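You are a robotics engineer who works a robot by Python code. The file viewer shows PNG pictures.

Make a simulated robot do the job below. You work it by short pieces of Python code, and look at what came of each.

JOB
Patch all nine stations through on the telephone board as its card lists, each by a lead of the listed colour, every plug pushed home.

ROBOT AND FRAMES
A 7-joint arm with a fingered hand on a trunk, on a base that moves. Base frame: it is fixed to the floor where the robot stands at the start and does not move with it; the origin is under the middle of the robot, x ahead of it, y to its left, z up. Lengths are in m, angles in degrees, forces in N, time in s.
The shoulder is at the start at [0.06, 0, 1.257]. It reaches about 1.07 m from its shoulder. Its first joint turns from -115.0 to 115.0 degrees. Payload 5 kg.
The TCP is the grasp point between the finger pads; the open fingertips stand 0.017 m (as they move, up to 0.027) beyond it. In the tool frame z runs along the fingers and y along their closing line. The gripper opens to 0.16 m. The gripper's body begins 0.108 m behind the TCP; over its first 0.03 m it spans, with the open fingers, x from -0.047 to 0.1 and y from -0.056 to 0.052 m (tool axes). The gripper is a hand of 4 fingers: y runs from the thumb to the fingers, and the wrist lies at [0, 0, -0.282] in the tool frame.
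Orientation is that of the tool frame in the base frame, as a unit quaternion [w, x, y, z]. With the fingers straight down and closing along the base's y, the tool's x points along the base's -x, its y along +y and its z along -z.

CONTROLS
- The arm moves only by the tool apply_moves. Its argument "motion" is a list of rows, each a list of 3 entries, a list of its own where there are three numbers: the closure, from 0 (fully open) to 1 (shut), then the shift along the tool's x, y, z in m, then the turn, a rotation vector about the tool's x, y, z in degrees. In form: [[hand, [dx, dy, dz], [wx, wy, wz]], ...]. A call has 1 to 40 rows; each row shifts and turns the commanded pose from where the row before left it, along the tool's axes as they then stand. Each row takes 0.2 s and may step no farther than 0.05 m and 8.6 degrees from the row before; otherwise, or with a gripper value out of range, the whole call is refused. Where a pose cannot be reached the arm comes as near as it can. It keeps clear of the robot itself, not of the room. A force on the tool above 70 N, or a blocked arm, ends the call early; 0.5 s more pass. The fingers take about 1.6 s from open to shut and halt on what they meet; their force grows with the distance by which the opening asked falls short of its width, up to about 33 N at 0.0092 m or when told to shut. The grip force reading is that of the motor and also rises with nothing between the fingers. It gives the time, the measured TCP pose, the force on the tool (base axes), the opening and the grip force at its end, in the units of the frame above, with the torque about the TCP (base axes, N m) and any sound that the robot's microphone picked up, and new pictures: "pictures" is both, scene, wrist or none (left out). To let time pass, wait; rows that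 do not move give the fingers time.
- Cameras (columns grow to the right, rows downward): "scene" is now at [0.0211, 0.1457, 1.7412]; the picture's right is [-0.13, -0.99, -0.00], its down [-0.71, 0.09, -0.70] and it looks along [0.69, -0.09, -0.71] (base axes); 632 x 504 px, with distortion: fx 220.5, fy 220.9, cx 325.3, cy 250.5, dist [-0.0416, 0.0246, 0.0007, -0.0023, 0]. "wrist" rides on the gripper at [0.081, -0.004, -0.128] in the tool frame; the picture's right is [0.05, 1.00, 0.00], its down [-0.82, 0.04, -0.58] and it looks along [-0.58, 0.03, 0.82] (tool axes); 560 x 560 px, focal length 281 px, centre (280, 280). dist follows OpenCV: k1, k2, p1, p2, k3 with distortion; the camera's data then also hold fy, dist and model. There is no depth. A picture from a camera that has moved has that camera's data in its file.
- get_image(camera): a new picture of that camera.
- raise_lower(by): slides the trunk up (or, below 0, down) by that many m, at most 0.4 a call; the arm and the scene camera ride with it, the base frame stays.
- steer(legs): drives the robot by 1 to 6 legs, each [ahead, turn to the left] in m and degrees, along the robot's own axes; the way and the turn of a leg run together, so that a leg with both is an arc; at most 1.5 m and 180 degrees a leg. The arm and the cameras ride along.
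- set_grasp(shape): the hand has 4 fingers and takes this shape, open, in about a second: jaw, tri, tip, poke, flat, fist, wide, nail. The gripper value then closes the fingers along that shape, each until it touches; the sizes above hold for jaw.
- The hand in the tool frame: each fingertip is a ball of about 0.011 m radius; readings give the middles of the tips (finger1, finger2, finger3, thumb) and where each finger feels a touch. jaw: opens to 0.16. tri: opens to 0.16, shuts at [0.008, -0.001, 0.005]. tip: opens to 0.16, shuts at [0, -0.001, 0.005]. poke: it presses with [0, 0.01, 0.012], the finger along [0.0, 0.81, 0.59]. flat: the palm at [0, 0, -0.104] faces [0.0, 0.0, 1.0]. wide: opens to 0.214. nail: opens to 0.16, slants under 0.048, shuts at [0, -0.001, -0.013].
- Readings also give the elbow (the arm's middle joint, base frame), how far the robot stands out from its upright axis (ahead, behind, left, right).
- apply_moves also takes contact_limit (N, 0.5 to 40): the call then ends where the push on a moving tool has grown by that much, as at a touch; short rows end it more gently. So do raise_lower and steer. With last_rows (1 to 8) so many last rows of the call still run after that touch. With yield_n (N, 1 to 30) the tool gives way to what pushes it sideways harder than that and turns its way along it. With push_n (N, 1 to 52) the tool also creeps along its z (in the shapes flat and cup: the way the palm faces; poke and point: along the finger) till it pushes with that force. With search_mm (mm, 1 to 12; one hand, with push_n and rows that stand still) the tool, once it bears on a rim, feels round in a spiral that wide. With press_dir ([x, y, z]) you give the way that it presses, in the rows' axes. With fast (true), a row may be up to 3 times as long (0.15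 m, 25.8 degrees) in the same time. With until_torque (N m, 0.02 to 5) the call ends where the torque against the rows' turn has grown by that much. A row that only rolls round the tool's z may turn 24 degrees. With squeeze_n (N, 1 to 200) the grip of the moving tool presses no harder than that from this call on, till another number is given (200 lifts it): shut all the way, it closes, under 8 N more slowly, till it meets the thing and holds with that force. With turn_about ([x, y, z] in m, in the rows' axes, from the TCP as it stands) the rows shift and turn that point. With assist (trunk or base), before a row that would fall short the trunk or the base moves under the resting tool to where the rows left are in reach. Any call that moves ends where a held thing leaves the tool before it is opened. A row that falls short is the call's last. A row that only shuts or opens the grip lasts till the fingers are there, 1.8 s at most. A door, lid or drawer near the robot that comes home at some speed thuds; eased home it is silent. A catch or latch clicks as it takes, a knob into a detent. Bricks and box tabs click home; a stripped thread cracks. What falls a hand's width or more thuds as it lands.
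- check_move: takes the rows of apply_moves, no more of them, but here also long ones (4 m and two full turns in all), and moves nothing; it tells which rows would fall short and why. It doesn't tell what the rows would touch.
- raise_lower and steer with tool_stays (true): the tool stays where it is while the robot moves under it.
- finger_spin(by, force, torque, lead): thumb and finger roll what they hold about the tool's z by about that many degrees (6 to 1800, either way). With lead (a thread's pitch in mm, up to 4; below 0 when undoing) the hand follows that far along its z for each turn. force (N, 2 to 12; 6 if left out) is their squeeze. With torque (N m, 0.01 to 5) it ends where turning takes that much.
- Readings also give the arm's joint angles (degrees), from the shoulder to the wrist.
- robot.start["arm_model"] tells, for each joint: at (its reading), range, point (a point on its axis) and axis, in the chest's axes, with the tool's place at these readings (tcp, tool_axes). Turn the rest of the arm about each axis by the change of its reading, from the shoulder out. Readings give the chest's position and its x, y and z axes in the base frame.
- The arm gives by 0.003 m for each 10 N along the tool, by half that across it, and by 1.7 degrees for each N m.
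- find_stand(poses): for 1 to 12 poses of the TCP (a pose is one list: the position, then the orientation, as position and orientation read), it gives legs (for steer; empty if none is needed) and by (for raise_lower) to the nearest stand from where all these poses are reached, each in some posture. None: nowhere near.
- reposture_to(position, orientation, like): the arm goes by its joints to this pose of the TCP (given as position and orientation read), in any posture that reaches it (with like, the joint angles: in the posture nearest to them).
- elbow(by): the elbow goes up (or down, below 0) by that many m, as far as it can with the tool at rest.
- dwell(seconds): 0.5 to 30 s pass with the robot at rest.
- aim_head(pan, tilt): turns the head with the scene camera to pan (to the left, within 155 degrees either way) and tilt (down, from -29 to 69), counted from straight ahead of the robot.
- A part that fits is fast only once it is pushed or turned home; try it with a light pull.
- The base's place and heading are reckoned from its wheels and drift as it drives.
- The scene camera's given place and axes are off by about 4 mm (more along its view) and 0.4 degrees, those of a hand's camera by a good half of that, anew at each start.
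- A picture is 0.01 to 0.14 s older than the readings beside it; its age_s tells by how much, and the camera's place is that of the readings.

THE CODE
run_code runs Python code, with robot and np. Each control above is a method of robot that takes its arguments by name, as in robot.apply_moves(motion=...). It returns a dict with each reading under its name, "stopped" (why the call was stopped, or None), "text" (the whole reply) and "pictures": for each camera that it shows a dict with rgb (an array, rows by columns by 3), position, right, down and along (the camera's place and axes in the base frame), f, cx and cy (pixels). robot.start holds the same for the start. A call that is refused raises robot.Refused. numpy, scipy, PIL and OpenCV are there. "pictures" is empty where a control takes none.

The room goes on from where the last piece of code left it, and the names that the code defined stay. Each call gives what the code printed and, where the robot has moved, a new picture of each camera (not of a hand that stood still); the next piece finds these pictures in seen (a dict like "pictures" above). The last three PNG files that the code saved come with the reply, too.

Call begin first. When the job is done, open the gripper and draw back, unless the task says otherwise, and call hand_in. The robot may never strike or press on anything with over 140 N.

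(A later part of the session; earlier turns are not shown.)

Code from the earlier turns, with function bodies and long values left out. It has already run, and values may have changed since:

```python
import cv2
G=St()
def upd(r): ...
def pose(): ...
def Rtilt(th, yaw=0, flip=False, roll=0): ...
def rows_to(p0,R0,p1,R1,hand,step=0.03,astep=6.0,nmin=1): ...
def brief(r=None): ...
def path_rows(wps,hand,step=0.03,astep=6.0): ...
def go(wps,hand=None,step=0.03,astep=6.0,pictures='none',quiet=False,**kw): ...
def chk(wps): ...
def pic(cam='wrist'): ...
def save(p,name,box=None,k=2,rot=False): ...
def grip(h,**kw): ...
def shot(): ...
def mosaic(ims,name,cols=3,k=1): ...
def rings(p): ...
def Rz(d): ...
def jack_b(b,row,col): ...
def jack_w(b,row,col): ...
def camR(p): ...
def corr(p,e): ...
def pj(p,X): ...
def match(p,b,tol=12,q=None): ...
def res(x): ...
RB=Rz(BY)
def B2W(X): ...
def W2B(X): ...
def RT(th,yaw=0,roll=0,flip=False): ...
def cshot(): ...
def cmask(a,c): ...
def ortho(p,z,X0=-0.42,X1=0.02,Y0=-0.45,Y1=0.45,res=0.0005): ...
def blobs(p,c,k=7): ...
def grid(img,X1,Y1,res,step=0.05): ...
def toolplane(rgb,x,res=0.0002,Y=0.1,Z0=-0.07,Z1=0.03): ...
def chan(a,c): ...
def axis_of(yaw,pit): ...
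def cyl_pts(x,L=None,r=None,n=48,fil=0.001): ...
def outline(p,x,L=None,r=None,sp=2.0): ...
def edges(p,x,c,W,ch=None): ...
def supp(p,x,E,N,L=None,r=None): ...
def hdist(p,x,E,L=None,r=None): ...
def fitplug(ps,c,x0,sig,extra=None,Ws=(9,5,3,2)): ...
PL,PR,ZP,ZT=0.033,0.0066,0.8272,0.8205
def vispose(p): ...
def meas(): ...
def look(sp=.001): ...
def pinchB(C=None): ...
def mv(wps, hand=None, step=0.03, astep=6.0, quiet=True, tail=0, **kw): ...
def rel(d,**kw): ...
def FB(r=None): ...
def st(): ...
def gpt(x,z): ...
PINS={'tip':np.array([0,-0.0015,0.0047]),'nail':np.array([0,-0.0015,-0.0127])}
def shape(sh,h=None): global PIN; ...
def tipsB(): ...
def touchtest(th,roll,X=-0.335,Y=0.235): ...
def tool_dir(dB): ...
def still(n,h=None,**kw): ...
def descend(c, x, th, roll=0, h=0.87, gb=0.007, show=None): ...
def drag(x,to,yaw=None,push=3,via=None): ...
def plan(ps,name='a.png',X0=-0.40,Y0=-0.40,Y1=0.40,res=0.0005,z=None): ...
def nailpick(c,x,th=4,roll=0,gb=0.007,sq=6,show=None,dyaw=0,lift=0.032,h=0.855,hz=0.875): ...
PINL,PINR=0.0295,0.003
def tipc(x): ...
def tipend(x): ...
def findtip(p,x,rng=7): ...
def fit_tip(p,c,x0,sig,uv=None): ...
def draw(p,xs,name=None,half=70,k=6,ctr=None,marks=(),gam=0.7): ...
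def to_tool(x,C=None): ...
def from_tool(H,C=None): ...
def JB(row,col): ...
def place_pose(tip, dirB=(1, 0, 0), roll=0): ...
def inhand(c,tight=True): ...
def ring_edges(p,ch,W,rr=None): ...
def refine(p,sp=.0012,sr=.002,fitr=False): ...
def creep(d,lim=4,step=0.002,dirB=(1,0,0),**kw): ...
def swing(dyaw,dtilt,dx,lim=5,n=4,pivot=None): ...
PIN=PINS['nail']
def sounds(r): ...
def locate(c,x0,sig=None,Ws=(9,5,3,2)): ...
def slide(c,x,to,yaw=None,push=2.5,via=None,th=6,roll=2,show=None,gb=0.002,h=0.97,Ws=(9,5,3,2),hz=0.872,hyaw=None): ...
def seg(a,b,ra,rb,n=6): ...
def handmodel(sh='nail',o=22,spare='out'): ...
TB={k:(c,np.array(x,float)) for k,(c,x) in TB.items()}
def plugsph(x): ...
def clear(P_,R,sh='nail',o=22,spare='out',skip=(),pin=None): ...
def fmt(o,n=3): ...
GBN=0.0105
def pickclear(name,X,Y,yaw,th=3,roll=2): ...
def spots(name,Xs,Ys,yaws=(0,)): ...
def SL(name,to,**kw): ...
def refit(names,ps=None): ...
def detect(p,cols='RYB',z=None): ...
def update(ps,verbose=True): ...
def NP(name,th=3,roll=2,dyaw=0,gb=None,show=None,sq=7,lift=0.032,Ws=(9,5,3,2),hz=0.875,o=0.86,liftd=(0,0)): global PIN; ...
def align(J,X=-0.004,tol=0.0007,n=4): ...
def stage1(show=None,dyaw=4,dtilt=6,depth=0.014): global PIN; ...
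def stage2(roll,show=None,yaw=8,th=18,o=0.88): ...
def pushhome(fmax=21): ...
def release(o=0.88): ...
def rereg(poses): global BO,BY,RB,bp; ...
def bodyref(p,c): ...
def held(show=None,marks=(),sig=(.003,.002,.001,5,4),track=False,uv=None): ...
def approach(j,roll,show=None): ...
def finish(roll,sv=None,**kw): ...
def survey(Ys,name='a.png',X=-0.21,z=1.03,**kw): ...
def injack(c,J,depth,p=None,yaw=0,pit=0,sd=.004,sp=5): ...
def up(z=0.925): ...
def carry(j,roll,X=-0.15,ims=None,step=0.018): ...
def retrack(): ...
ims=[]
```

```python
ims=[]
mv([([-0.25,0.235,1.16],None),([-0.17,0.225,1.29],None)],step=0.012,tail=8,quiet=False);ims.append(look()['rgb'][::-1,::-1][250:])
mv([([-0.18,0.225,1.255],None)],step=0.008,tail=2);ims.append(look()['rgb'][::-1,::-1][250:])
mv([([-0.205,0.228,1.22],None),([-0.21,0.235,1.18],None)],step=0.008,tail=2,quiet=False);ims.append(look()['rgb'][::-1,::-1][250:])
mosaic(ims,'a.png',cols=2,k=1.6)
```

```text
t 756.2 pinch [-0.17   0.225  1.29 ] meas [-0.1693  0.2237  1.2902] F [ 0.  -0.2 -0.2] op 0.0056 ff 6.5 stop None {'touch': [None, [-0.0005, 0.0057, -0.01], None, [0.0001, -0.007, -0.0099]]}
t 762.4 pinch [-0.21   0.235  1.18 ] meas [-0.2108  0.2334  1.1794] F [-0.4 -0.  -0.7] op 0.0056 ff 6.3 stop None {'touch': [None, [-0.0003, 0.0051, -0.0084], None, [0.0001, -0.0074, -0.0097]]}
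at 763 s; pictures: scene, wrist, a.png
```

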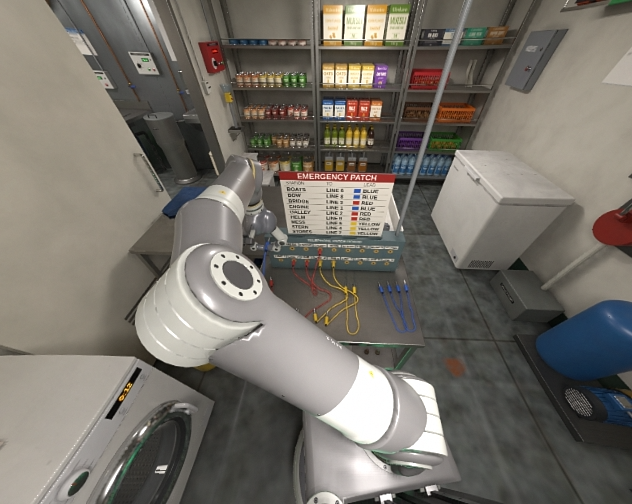

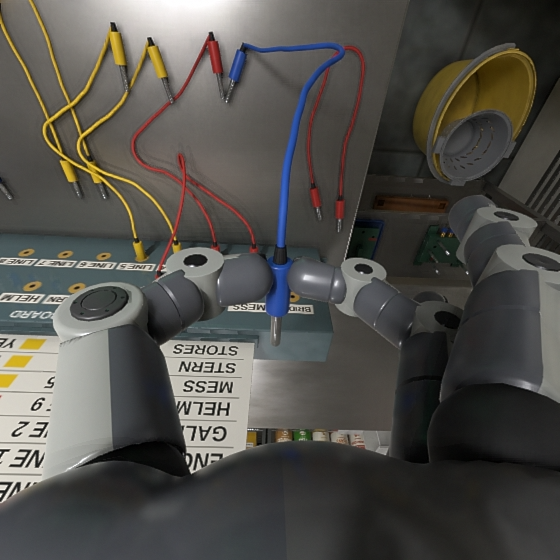

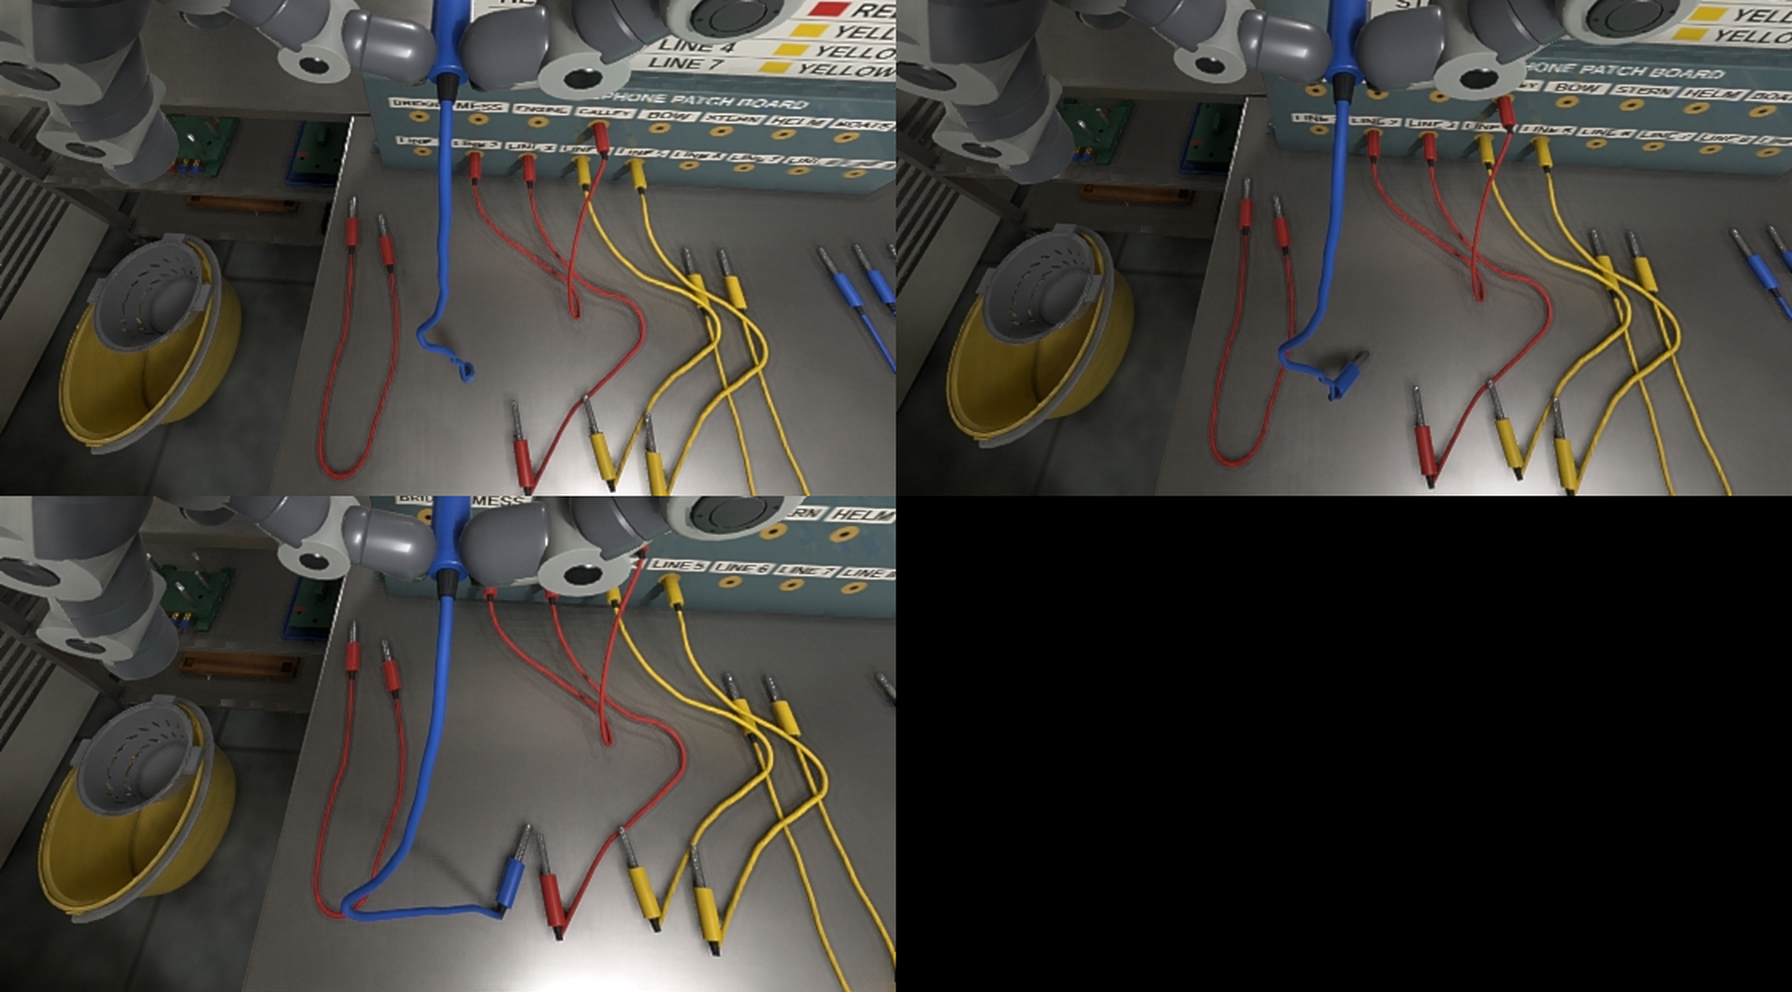

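```python
i2=[]
mv([([-0.16,0.28,1.08],None)],step=0.010,tail=2);i2.append(look()['rgb'][::-1,::-1][200:])
mv([([-0.14,0.275,0.97],None)],step=0.010,tail=2,quiet=False);i2.append(look()['rgb'][::-1,::-1][200:])
mosaic(i2,'b.png',cols=2,k=1.6)
ims=[]
held(ims,sig=(.002,.002,.001,4,4))
print(G.r['joint angles'])
mosaic(ims,'a.png',cols=1)
```

```text
t 769.3 pinch [-0.14   0.275  0.97 ] meas [-0.1379  0.275   0.9702] F [ 0.2  0.3 -0.3] op 0.0056 ff 6.9 stop None {'touch': [None, [0.0, 0.0046, -0.009], None, [-0.0001, -0.0076, -0.01]]}
in hand [-0.1309  0.2719  0.9651  0.9148 11.7384] n 43 0.5 q 1.32 rings 6 H [-0.0079 -0.0032 -0.0082] [-0.991  0.013 -0.135] op 0.0056
[-61.9, 63.8, -58.0, 80.2, -104.0, -74.2, 117.4]
at 769 s; pictures: scene, wrist, b.png, a.png
```

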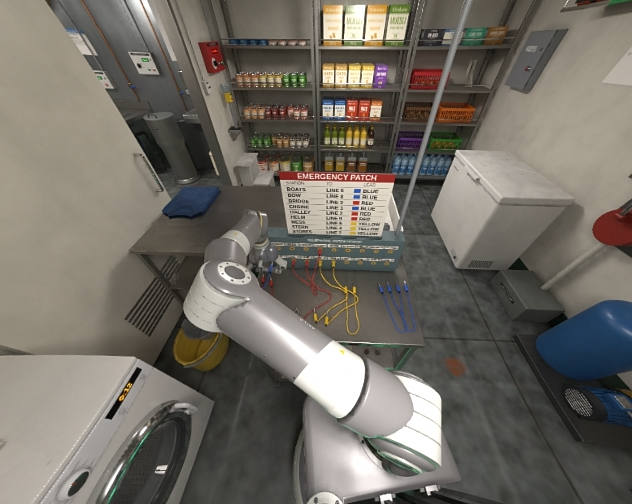

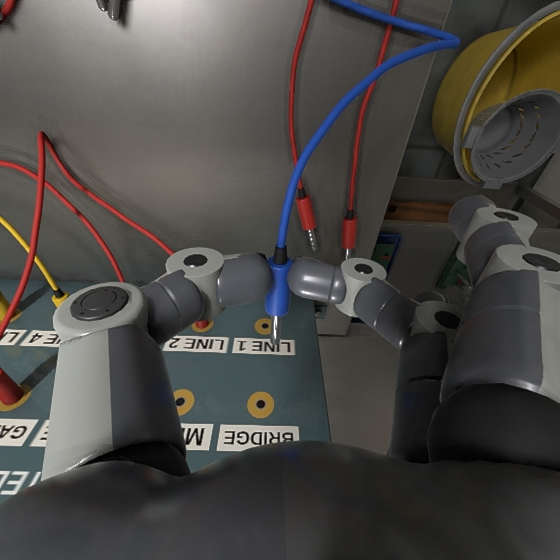

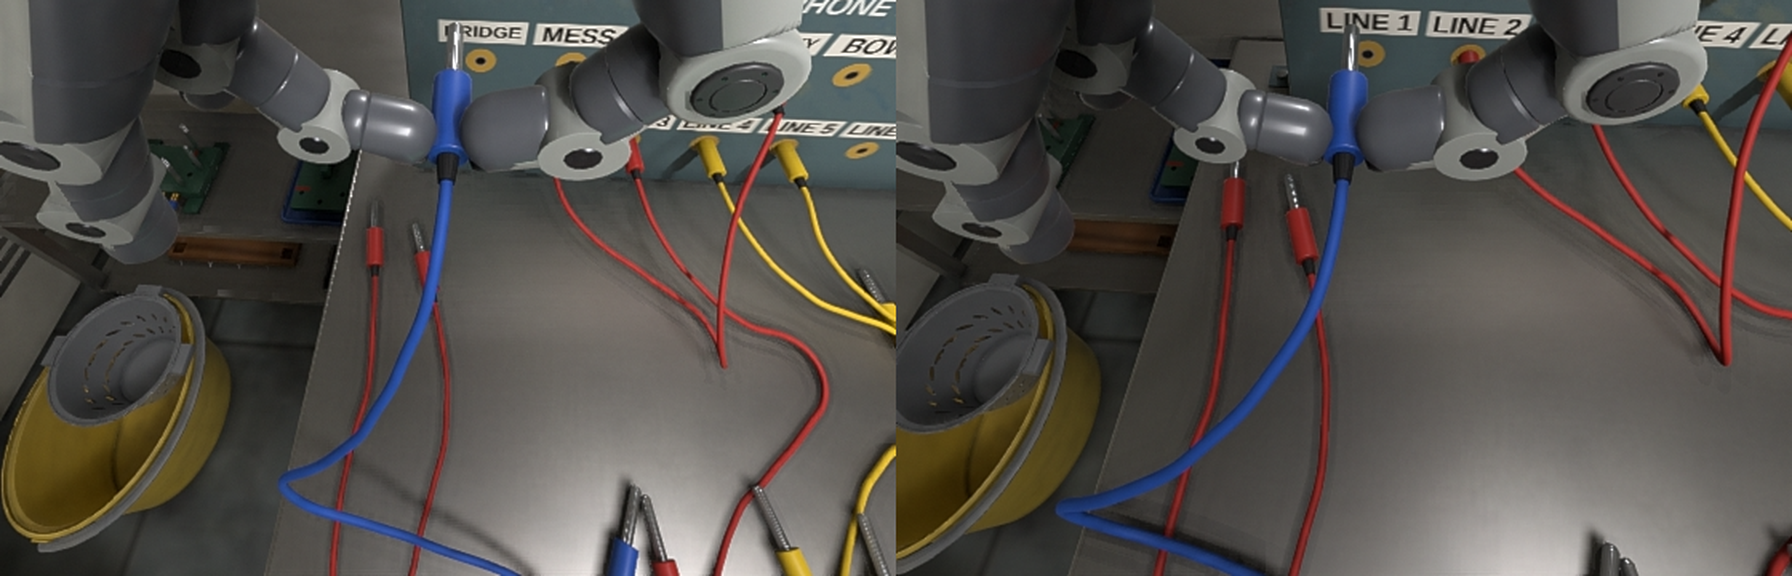

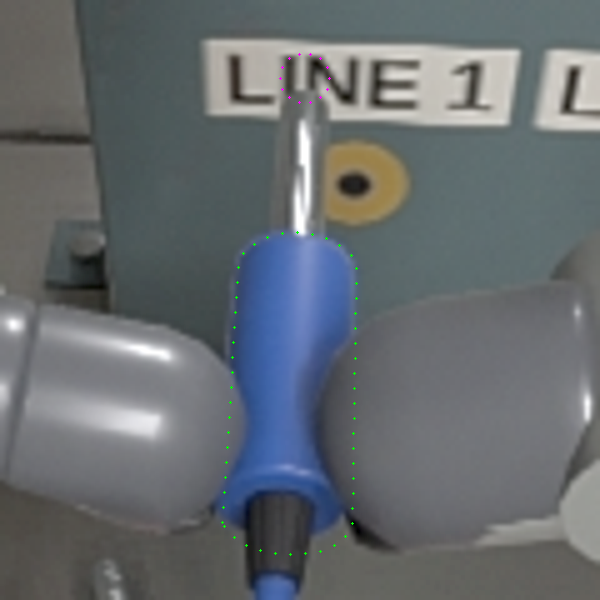

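```python
a=np.array([-0.997,0.004,0.06]);G.H=(np.array([-0.0088,-0.0028,-0.0085]),a/np.linalg.norm(a))
J=JB(0,1);ims=[]
mv([place_pose(J+[-0.028,0,0],roll=-6)],step=0.01,astep=3,tail=2)
held(ims,sig=(.002,.002,.001,4,3))
approach((0,1),-6,ims);mosaic(ims,'a.png',cols=3)
```

```text
in hand [-0.073   0.2635  0.879  -1.0255 -7.3596] n 34 0.35 q 1.66 rings 3 H [-0.0108 -0.0031 -0.0081] [-0.983 -0.001  0.185] op 0.0056
body shift px [-0.3  0.1  0.1 -0.1] n 40
tip [-0.006   0.2642  0.88  ] J [0.     0.2644 0.8794] rings 2 41
at 775 s; pictures: scene, wrist, a.png
```

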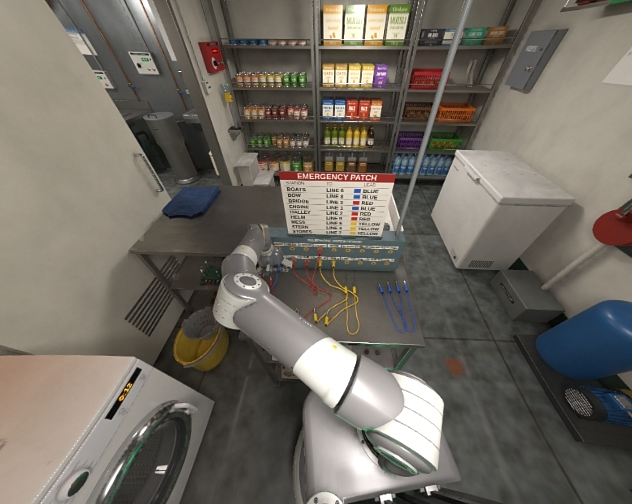

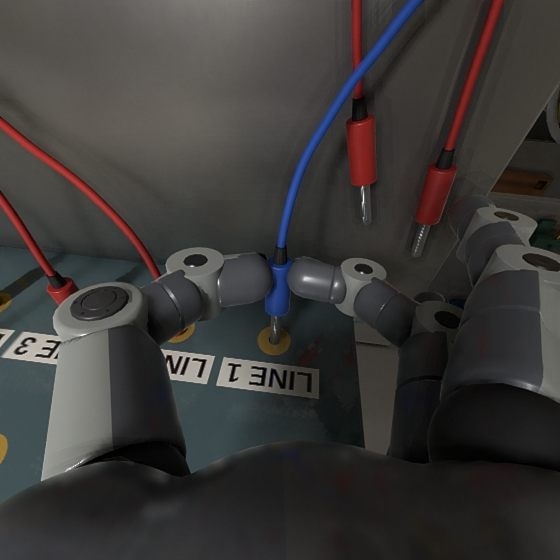

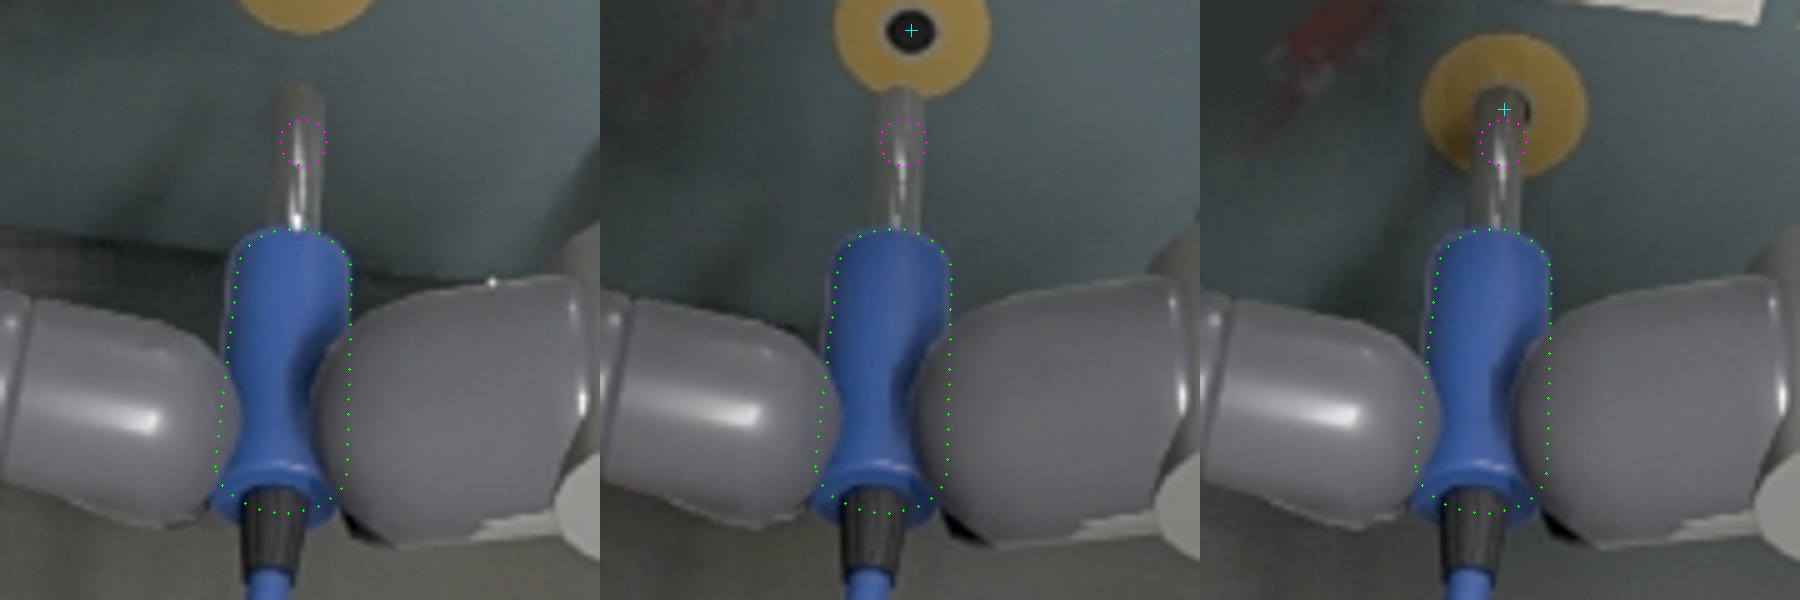

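```python
def findtip(p,x,rng=5,xp=None):
    a=p['rgb'].astype(np.float32)
    c=pj(p,B2W(tipc(x)))[0];b=pj(p,B2W(x[:3]+axis_of(x[3],x[4])*PL/2))[0]
    a=cv2.morphologyEx(a,cv2.MORPH_OPEN,np.ones((1,6),np.uint8))   # removes the narrow highlight
    a=cv2.GaussianBlur(np.log(a+12),(0,0),0.7)
    gx=cv2.Sobel(a,cv2.CV_32F,1,0,ksize=1);gy=cv2.Sobel(a,cv2.CV_32F,0,1,ksize=1)
    d=(B2W(tipc(x))-p['position'])@p['along'];r=PINR*p['f']/d
    e=(c-b)/np.linalg.norm(c-b);n=np.array([-e[1],e[0]])
    c=b+e*G.pinpx
    t=np.radians(np.linspace(-80,80,13));N=np.cos(t)[:,None]*e+np.sin(t)[:,None]*n;Q=r*N
    w=np.ones(13)
    for s_ in np.arange(1,9,1.5):
        for sg in (-1,1): Q=np.vstack([Q,-s_*e+sg*r*n]);N=np.vstack([N,sg*n]);w=np.r_[w,0.6]
    al=np.arange(-rng,rng+.01,0.25);ac=np.arange(-2.5,2.51,0.25)
    O=(al[:,None,None]*e+ac[None,:,None]*n).reshape(-1,2)
    pts=(c+O[:,None]+Q[None]).astype(np.float32)
    g=cv2.remap(gx,pts[...,0],pts[...,1],cv2.INTER_LINEAR)*N[None,:,0,None]+cv2.remap(gy,pts[...,0],pts[...,1],cv2.INTER_LINEAR)*N[None,:,1,None]
    sc=(np.sqrt(np.minimum(np.linalg.norm(g,axis=2),0.3))*w).sum(1)/w.sum()
    s2=sc*(1-0.008*(O@e)**2);j=s2.argmax();print('tip offset px',round(float(O[j]@e),2),round(float(O[j]@n),2))
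    return c+O[j],sc[j]/np.median(sc),r
a=np.array([-0.997,0.004,0.075]);G.H=(np.array([-0.0088,-0.0028,-0.0085]),a/np.linalg.norm(a))
x=from_tool(G.H);G.pinpx=np.linalg.norm(np.diff(pj(G.p,B2W([tipc(x),x[:3]+axis_of(x[3],x[4])*PL/2])),axis=0));print(G.pinpx)
rel([-0.015,0,0],step=0.008)
ims=[]
mv([place_pose(J+[-0.028,0,0],roll=-6)],step=0.01,astep=3,tail=2)
held(ims,sig=(.002,.002,.001,4,3))
approach((0,1),-6,ims);mosaic(ims,'a.png',cols=3)
```

```text
29.584609372059763
tip offset px 0.25 0.5
in hand [-0.0738  0.2646  0.8791  0.469   0.5645] n 42 0.3 q 1.29 rings 3 H [-0.0096 -0.0033 -0.008 ] [-0.998  0.017  0.064] op 0.0055
body shift px [ 0.1 -0.1  0.1  0.1] n 43
tip [-0.0052  0.2652  0.8784] J [0.     0.2644 0.8794] rings 2 42
at 779 s; pictures: scene, wrist, a.png
```

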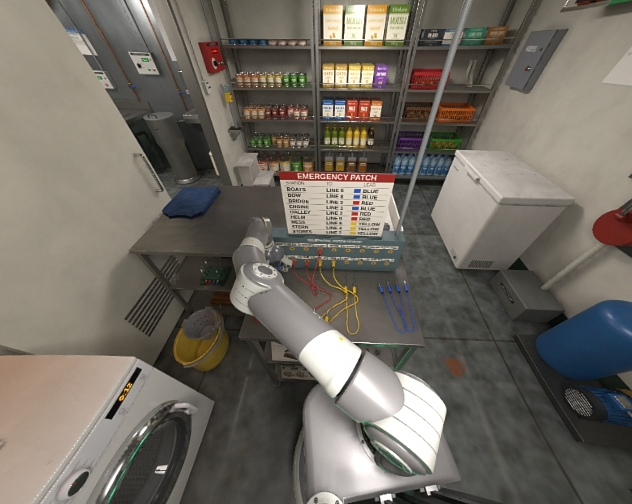

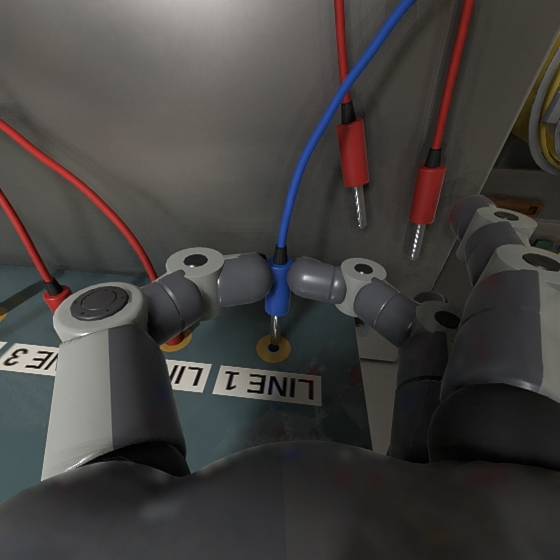

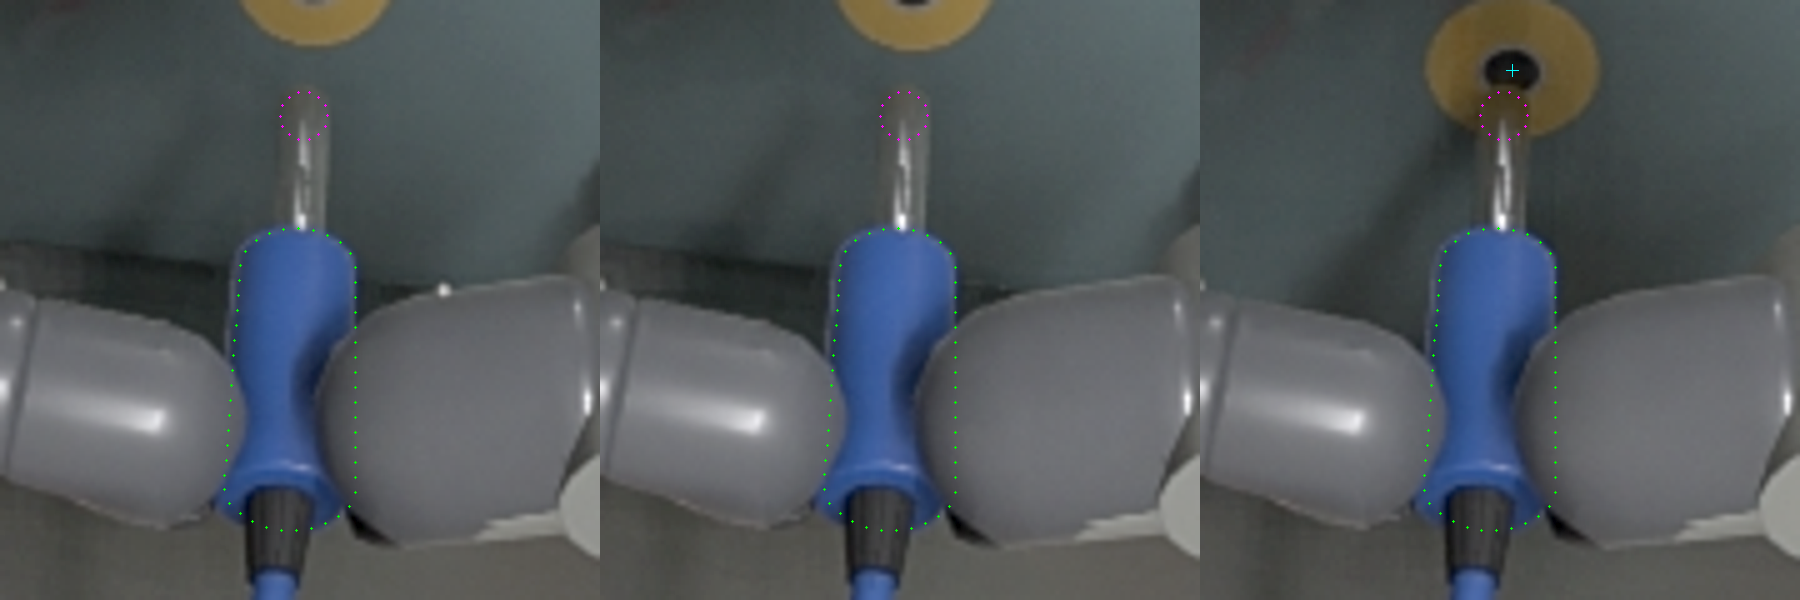

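```python
e=G.H[0]+G.H[1]*(PL/2+PINL-PINR);a=G.H[1].copy();a[1]=0.0;a/=np.linalg.norm(a);G.H=(e-a*(PL/2+PINL-PINR),a)
mv([place_pose(J+[-0.005,0,0],roll=-6)],step=0.006,astep=3,tail=2);look()
TB['B1b']=('B',np.array([-0.275,0.17,ZP,-15,0]))
finish(-6,[0.2])
```

```text
aligned [-4.5 -0.   0.5] [-0.5 -0.3] rings 2 2
fed [6.5 0.2 0.3] F [-0.2  0.1 -0.4] [None, [0.0002, 0.0055, -0.0081], None, [0.0004, -0.0073, -0.0101]]
t 785.2 pinch [-0.0396  0.2651  0.8805] meas [-0.0418  0.2647  0.8807] F [-8.2 -1.5  0.6] op 0.004 ff 15.2 stop None {'touch': [None, [0.0004, 0.0059, -0.0089], None, [-0.0019, -0.0082, -0.007]]}
in jack: depth 13.3 yaw 1.5 pitch 0.0 n 38 0.3 pinch [-0.042   0.2648  0.8806]
in jack: depth 13.9 yaw 0.4 pitch 0.0 n 62 0.23 pinch [-0.0428  0.2659  0.8847]
at boot [-0.3  0.7  0.7] rings 2 F [-0.2 -0.2  0.2] None
t 791.1 pinch [-0.0565  0.2651  0.8804] meas [-0.0559  0.2636  0.8803] F [-0.9 -0.7  0.1] op 0.0007 ff 22.0 stop None {'touch': [None, [-0.0002, 0.0007, -0.0118], None, [-0.0058, -0.0068, -0.0094]]}
push -53.9:-4 -51.5:-10 -51.2:-14 -47.7:-10 -45.7:-11 -43.8:-13 -40.2:-15*snap -40.2:-19 F [-19.3  -4.1   0.3] op 0.0007 [None, [0.0006, 0.0016, -0.0121], None, [-0.0077, -0.0078, -0.01]]
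HOME (0, 1) ('B1a', 'B')
B1b -> [ -0.279   0.173 -23.257]
seen ['B1b', 'R1a', 'Y3a']
at 804 s; pictures: scene, wrist, b.png, a.png
```

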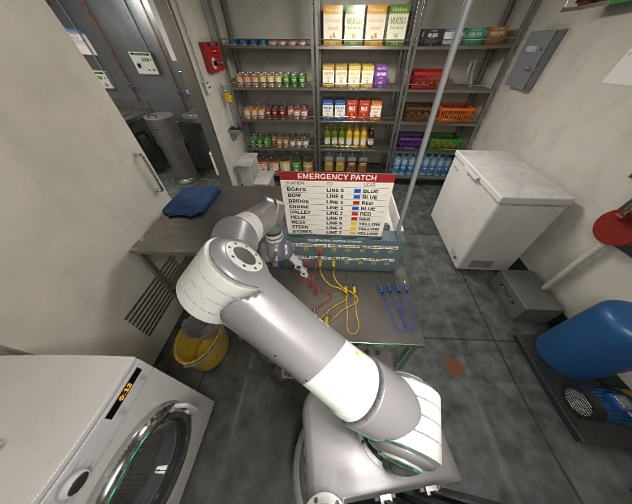

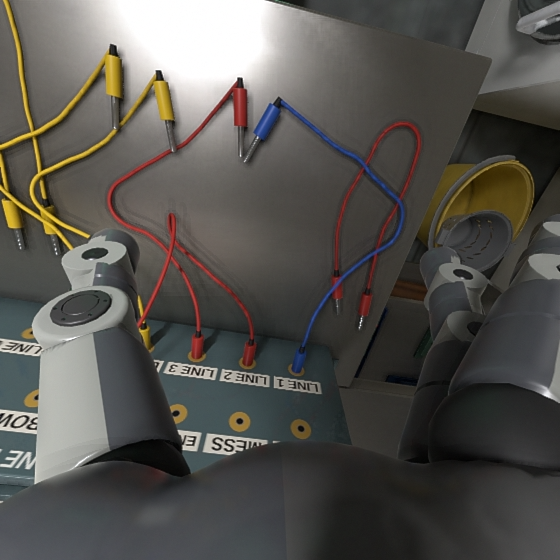

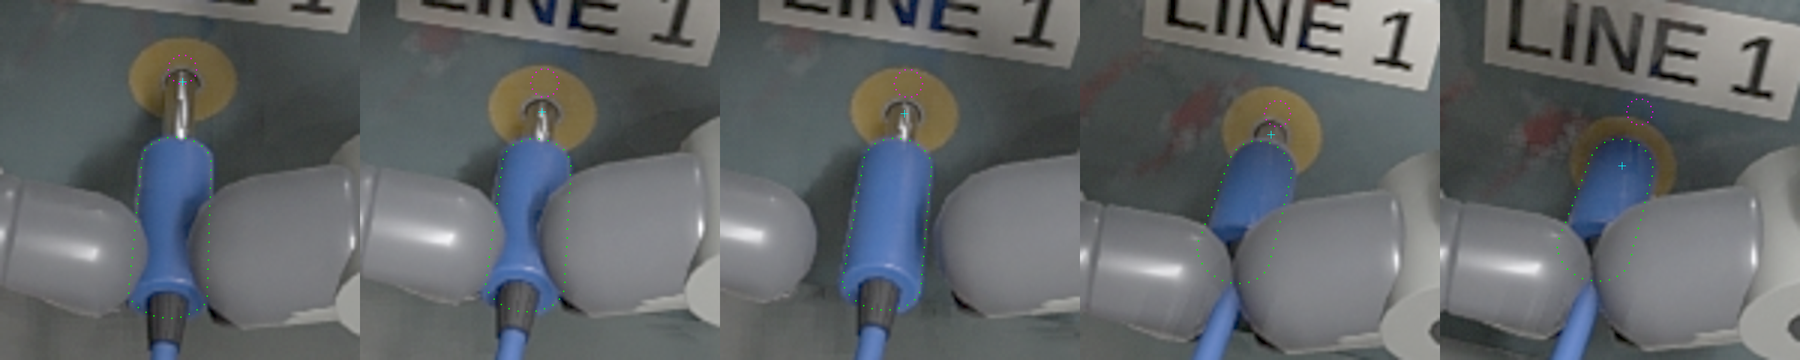

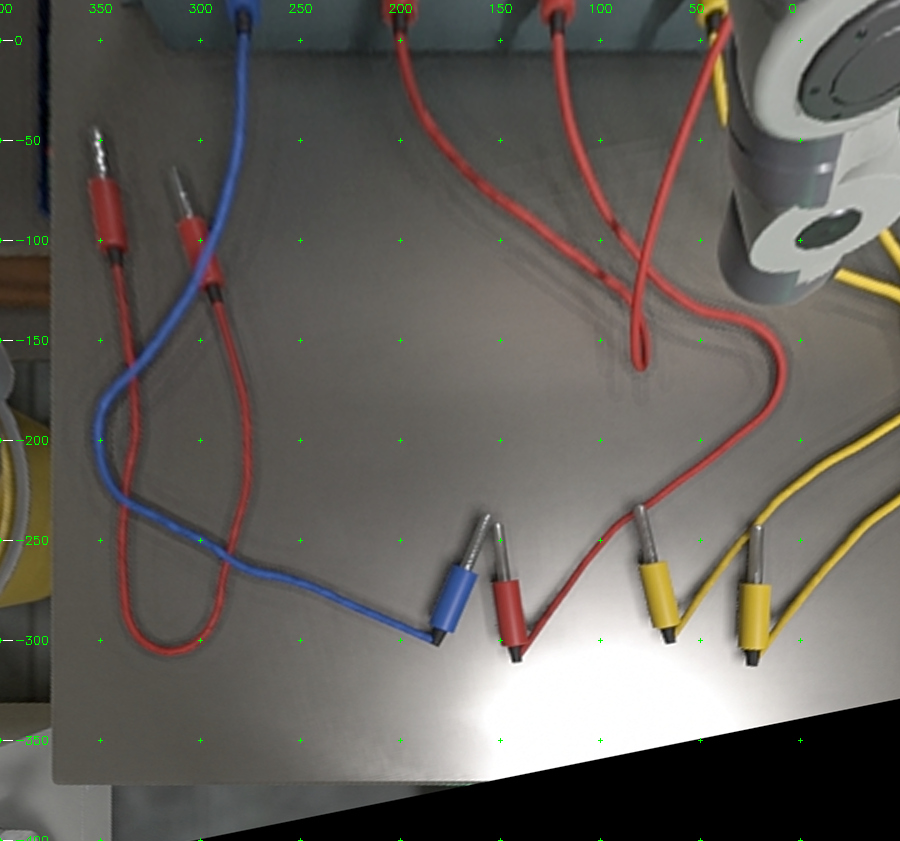

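```python
def SP(name,to,yaw=None,via=None,th=3,roll=2,show=None,gb=None,gs=0.006,sq=7,Ws=(9,5,3,2),hz=0.875,lift=0.032,liftd=(0,0)):
    global PIN
    c,x=TB[name];gb=GBN if gb is None else gb
    g=lambda x,z,gb:np.r_[(x[:3]-gb*axis_of(x[3],0))[:2],z]
    if G.shape!='nail': up();shape('nail')
    PIN=PINS['nail']
    mv([(g(x,max(pinchB()[2],hz),gs),RT(th,x[3],roll)),(g(x,hz,gs),None)],hand=0.8,step=0.025,tail=1)
    x=locate(c,x,Ws=Ws);print('plug',x.round(4),G.fit['n'],round(G.fit['med'],2),'rings',G.p['nm'])
    if show is not None: show.append(draw(G.p,[x],half=60,k=5))
    if G.fit['n']<22: print('poor fit');return False
    TB[name]=(c,x)
    mv([(g(x,0.852,gs),RT(th,x[3],roll))],step=0.008,hand=0.962,tail=1)
    r=mv([(g(x,0.83,gs),None)],step=0.002,contact_limit=3)
    dn=tool_dir([0,0,-1]);still(3,push_n=3,press_dir=dn);st()
    P0=pinchB();R0=G.C[1];dy=0 if yaw is None else yaw-x[3]
    off=Rz(dy)[:2,:2]@(-gs*axis_of(x[3],0)[:2]);d0=P0[:2]-g(x,0,gs)[:2]
    wps=[(np.r_[np.array(v)+off+d0,P0[2]],None) for v in (via or [])]+[(np.r_[np.array(to)+off+d0,P0[2]],Rz(dy)@R0)]
    r=mv(wps,step=0.007,astep=3,push_n=3,press_dir=dn,tail=1);G.C=meas();st()
    dn=tool_dir([0,0,-1]);still(2,h=0.92,push_n=3,press_dir=dn);still(5,h=0.875,push_n=3,press_dir=dn);st()
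    x=locate(c,[to[0],to[1],ZP,x[3]+dy,0]);print('now',x.round(4),G.fit['n'],round(G.fit['med'],2));TB[name]=(c,x)
    if show is not None: show.append(draw(G.p,[x],half=60,k=5))
    if G.fit['n']<22: print('poor fit');return False
    return closeon(name,th,roll,gb,sq,show,lift,liftd)
def closeon(name,th=3,roll=2,gb=GBN,sq=7,show=None,lift=0.032,liftd=(0,0)):
    c,x=TB[name]
    for k in range(2):
        H=to_tool(x);dx=-H[0][0]-gb;dyaw=np.degrees(np.arcsin(H[1][1]));print('in tool',H[0].round(4),'dx',round(dx,4),'dyaw',round(dyaw,1),'z',pinchB()[2].round(4))
        if abs(dx)<0.0025 and abs(dyaw)<3.5 and pinchB()[2]<0.8355: break
        if k==1: 
            if -0.005<dx<0.0028 and abs(dyaw)<7 and pinchB()[2]<0.8362: break
            print('not closing');return False
        P0=pinchB();a=axis_of(x[3],0);tg=P0+a*(a@(x[:3]-gb*a-P0))
        mv([(P0+[0,0,0.0025],None),(tg+[0,0,0.0025],RT(th,x[3],roll))],step=0.004,astep=3)
        still(6,push_n=3.5,press_dir=tool_dir([0,0,-1]))
        x=locate(c,x);TB[name]=(c,x)
        if show is not None: show.append(draw(G.p,[x],half=60,k=5))
    H=to_tool(x);dn=tool_dir([0,0,-1])
    still(1,h=1.0,push_n=3.5,press_dir=dn,squeeze_n=sq);st()
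    a=G.C[1].T@(RB@axis_of(x[3],0));a[1]*=0.3;a/=np.linalg.norm(a);G.H=(np.array([0,-0.0025,-0.0088])+a*(-H[0][0]-0.001),a)
    r=rel([liftd[0],liftd[1],lift],step=0.008);st()
    if r['stopped'] or r['opening']<0.004: print('LOST');return False
    G.held=(name,c);del TB[name]
    return True
for t in [(-0.262,0.215,-25),(-0.265,0.222,-25),(-0.27,0.225,-30)]: print(t,fmt(pickclear('B1b',*t)))
mv([([-0.28,0.18,0.94],RT(3,-20))],hand=0.6,step=0.03)
ims=[]
if SP('B1b',[-0.263,0.219],yaw=-25,show=ims): held(ims)
print(G.r['joint angles'])
mosaic(ims,'a.png',cols=2)
```

```text
(-0.262, 0.215, -25) [(13, 'thumb', 'R3a'), (29, 'thumb', 'R3a'), (35, 'thumb', 'R3a')]
(-0.265, 0.222, -25) [(19, 'thumb', 'R3a'), (33, 'thumb', 'R3a'), (40, 'thumb', 'R3a')]
(-0.27, 0.225, -30) [(26, 'thumb', 'R3a'), (39, 'thumb', 'R3a'), (45, 'thumb', 'R3a')]
plug [ -0.2787   0.173    0.8272 -22.854   -0.0156] 43 0.06 rings 0
t 810.3 pinch [-0.2844  0.1754  0.8424] meas [-0.2844  0.1754  0.8424] F [ 0.4 -0.   2. ] op 0.0057 ff 0.0 stop stopped in row 8: the force on the tool changed by as much as was asked; the commanded pose now lies on the row's line, as far along as the tool got {'touch': [None, None, None, [-0.0006, -0.0332, -0.0065]]}
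t 811.1 pinch [-0.2843  0.1757  0.8422] meas [-0.2843  0.1757  0.8422] F [-0.1  0.2  2.2] op 0.0062 ff 0.1 stop None {'touch': [None, None, None, [0.0006, -0.0378, -0.0068]]}
t 813.1 pinch [-0.269   0.2203  0.8387] meas [-0.269   0.2203  0.8387] F [-0.2 -0.2 -0.2] op 0.0065 ff 0.0 stop None {'touch': [None, [-0.0005, 0.0049, -0.006], None, [0.0005, -0.0076, -0.0028]]}
t 815.4 pinch [-0.2689  0.2201  0.8321] meas [-0.2689  0.2201  0.8321] F [-0.1 -0.4  1.8] op 0.0202 ff 0.1 stop None {'touch': [None, None, None, [0.0007, -0.0232, -0.0017]]}
now [ -0.2601   0.2187   0.8273 -23.6123   0.0476] 58 0.22
in tool [-0.0092 -0.0006 -0.0079] dx -0.0013 dyaw 1.6 z 0.8315
t 816.7 pinch [-0.2688  0.2213  0.8314] meas [-0.2688  0.2213  0.8314] F [0.5 0.8 2.3] op 0.0096 ff 7.1 stop None {'touch': [None, [-0.0003, 0.0049, -0.01], None, [0.0003, -0.0083, -0.0107]]}
t 818.0 pinch [-0.2688  0.2213  0.8634] meas [-0.2685  0.2206  0.8635] F [1.  1.  0.4] op 0.0081 ff 7.1 stop None {'touch': [None, [0.0, 0.005, -0.0102], None, [-0.0006, -0.0076, -0.0106]]}
tip offset px 0.25 2.5
in hand [ -0.2613   0.2172   0.8591 -22.2509  -0.389 ] n 17 0.43 q 1.57 rings 0 H [-0.0084 -0.0032 -0.0082] [-0.997  0.05   0.066] op 0.0081
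[-74.6, 62.8, -53.5, 108.5, -94.4, -53.5, 121.1]
at 818 s; pictures: scene, wrist, a.png
```

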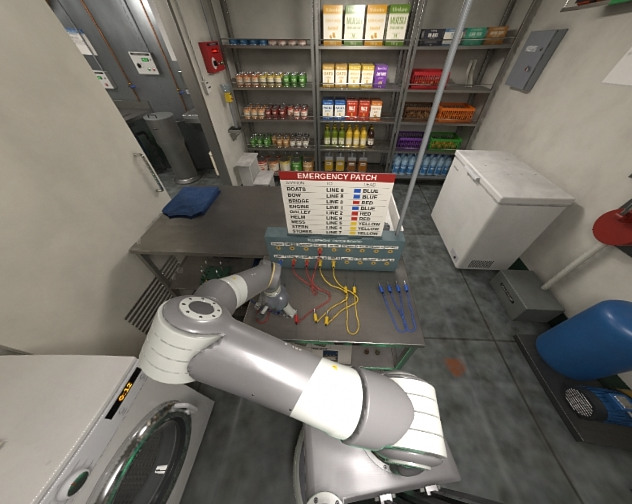

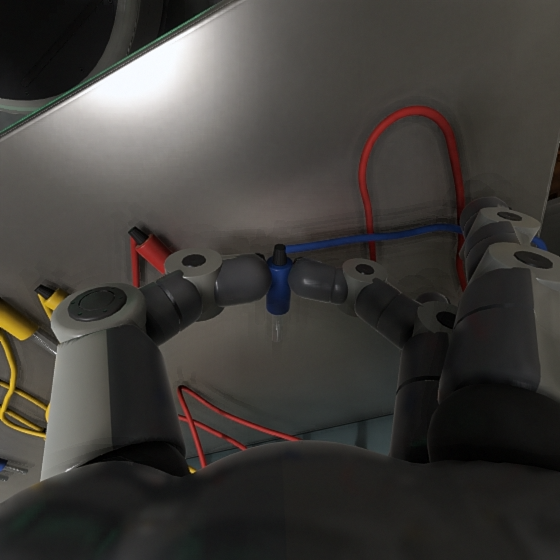

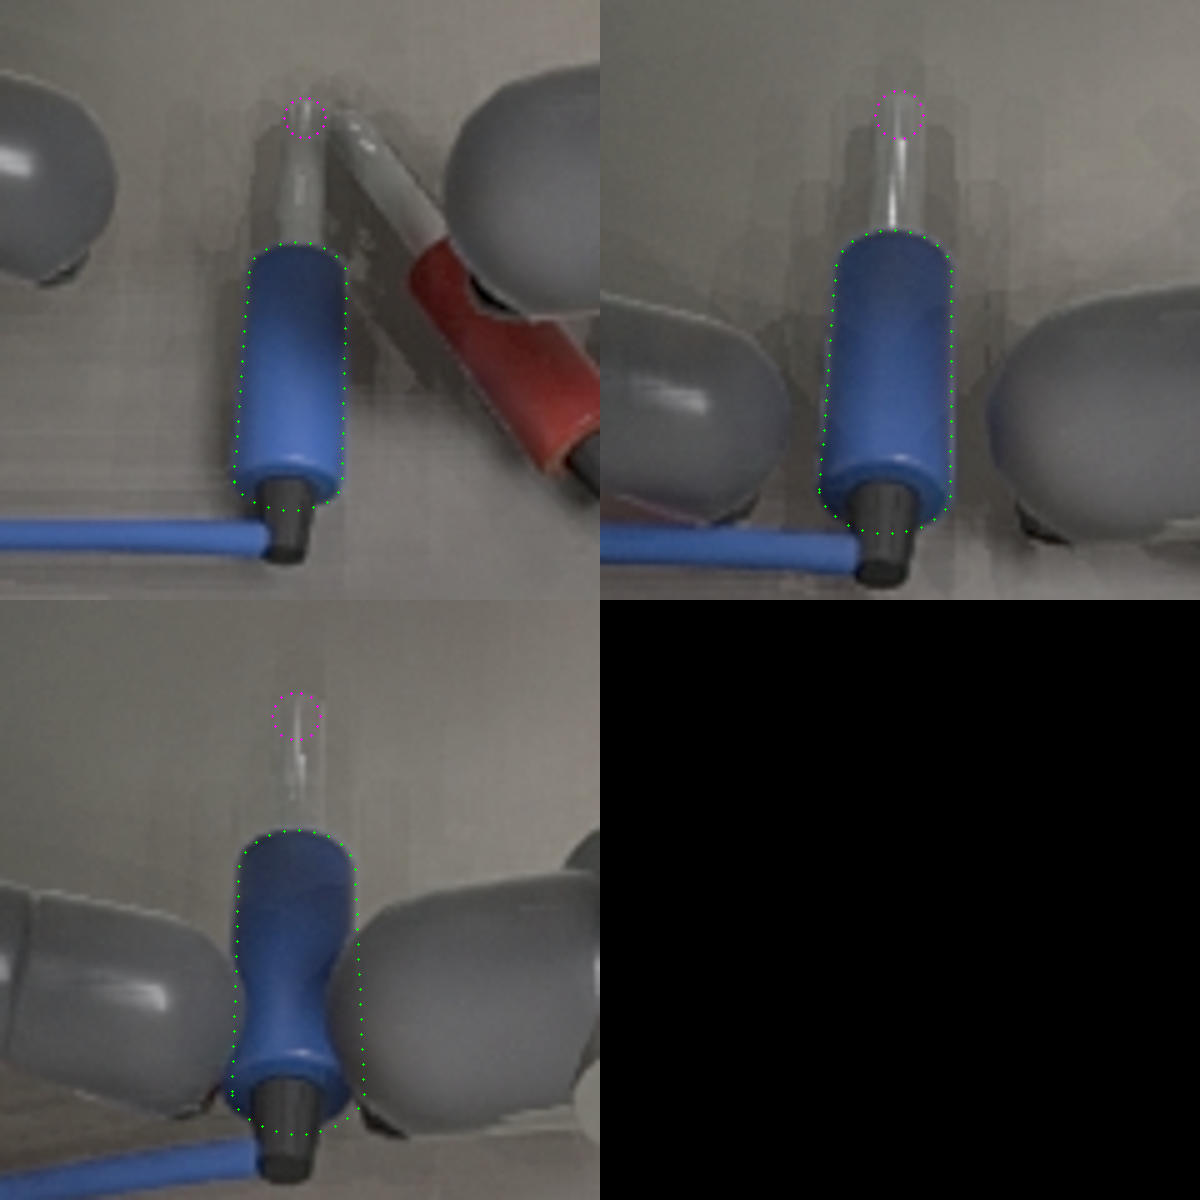

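```python
a=np.array([-0.997,0.005,0.072]);G.H=(np.array([-0.0085,-0.003,-0.0085]),a/np.linalg.norm(a))
j=(1,3);roll=-6;J=JB(*j);P_,R=place_pose(J+[-0.03,0,0],roll=roll);P0=pinchB();print(P0,P_)
mid=np.array([min(-0.15,P0[0]+0.05),P0[1],max(J[2],0.93)])
r=mv([(mid,None),(np.array([-0.15,J[1],J[2]]),R),(P_,R)],step=0.018,astep=5,tail=2);st()
ims=[];held(ims,[J],sig=(.002,.002,.001,4,3))
mosaic(ims,'b.png',cols=1)
```

```text
[-0.2685  0.2223  0.8631] [-0.0848  0.1341  0.968 ]
t 822.5 pinch [-0.0848  0.1341  0.968 ] meas [-0.0871  0.134   0.9675] F [ 0.   0.2 -0. ] op 0.0078 ff 6.9 stop None {'touch': [None, [-0.0009, 0.0056, -0.0106], None, [-0.0006, -0.008, -0.011]]}
tip offset px -0.75 -1.5
in hand [-0.0782  0.1319  0.964   1.9791 -1.297 ] n 48 0.34 q 1.35 rings 7 H [-0.0084 -0.0028 -0.0089] [-0.995  0.046  0.085] op 0.0078
at 822 s; pictures: scene, wrist, b.png
```

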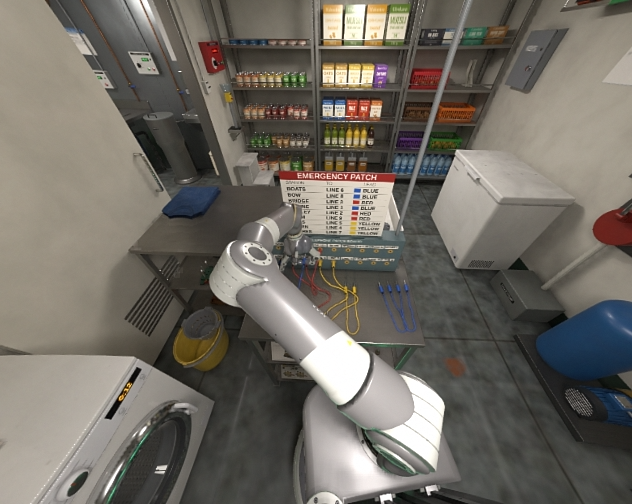

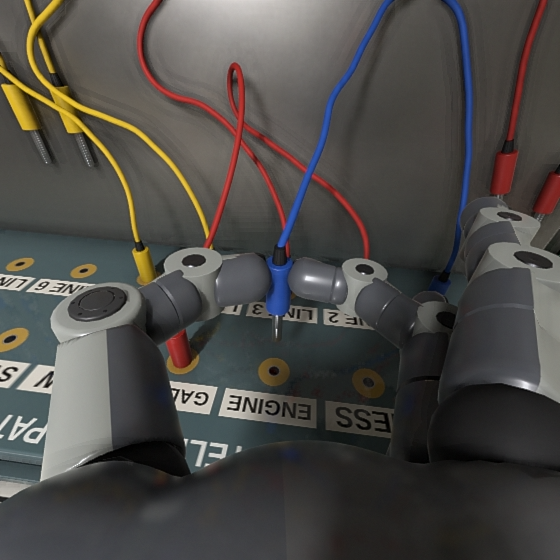

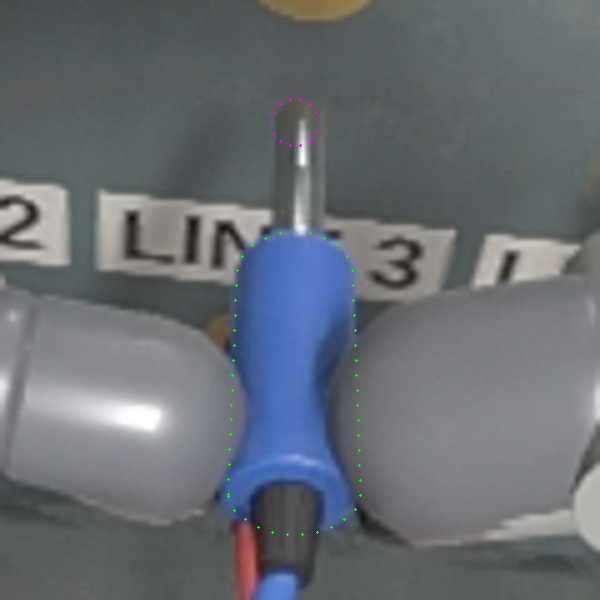

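```python
uv=np.array(G.fit['tip'])+[-0.9,0];print(uv)
ims=[];held(ims,[J],sig=(.002,.002,.001,4,3),uv=uv)
approach(j,roll,ims)
mosaic(ims,'b.png',cols=3,k=0.8)
```

```text
[276.6387 336.9153]
in hand [-0.0789  0.1322  0.9645  0.9706 -1.2045] n 47 0.2 q 0.0 rings 7 H [-0.0079 -0.0026 -0.0094] [-0.996  0.028  0.085] op 0.0078
body shift px [-0.1  0.  -0.  -0. ] n 49
tip [-0.0067  0.131   0.9645] J [0.     0.1322 0.9646] rings 7 139
at 824 s; pictures: scene, wrist, b.png
```

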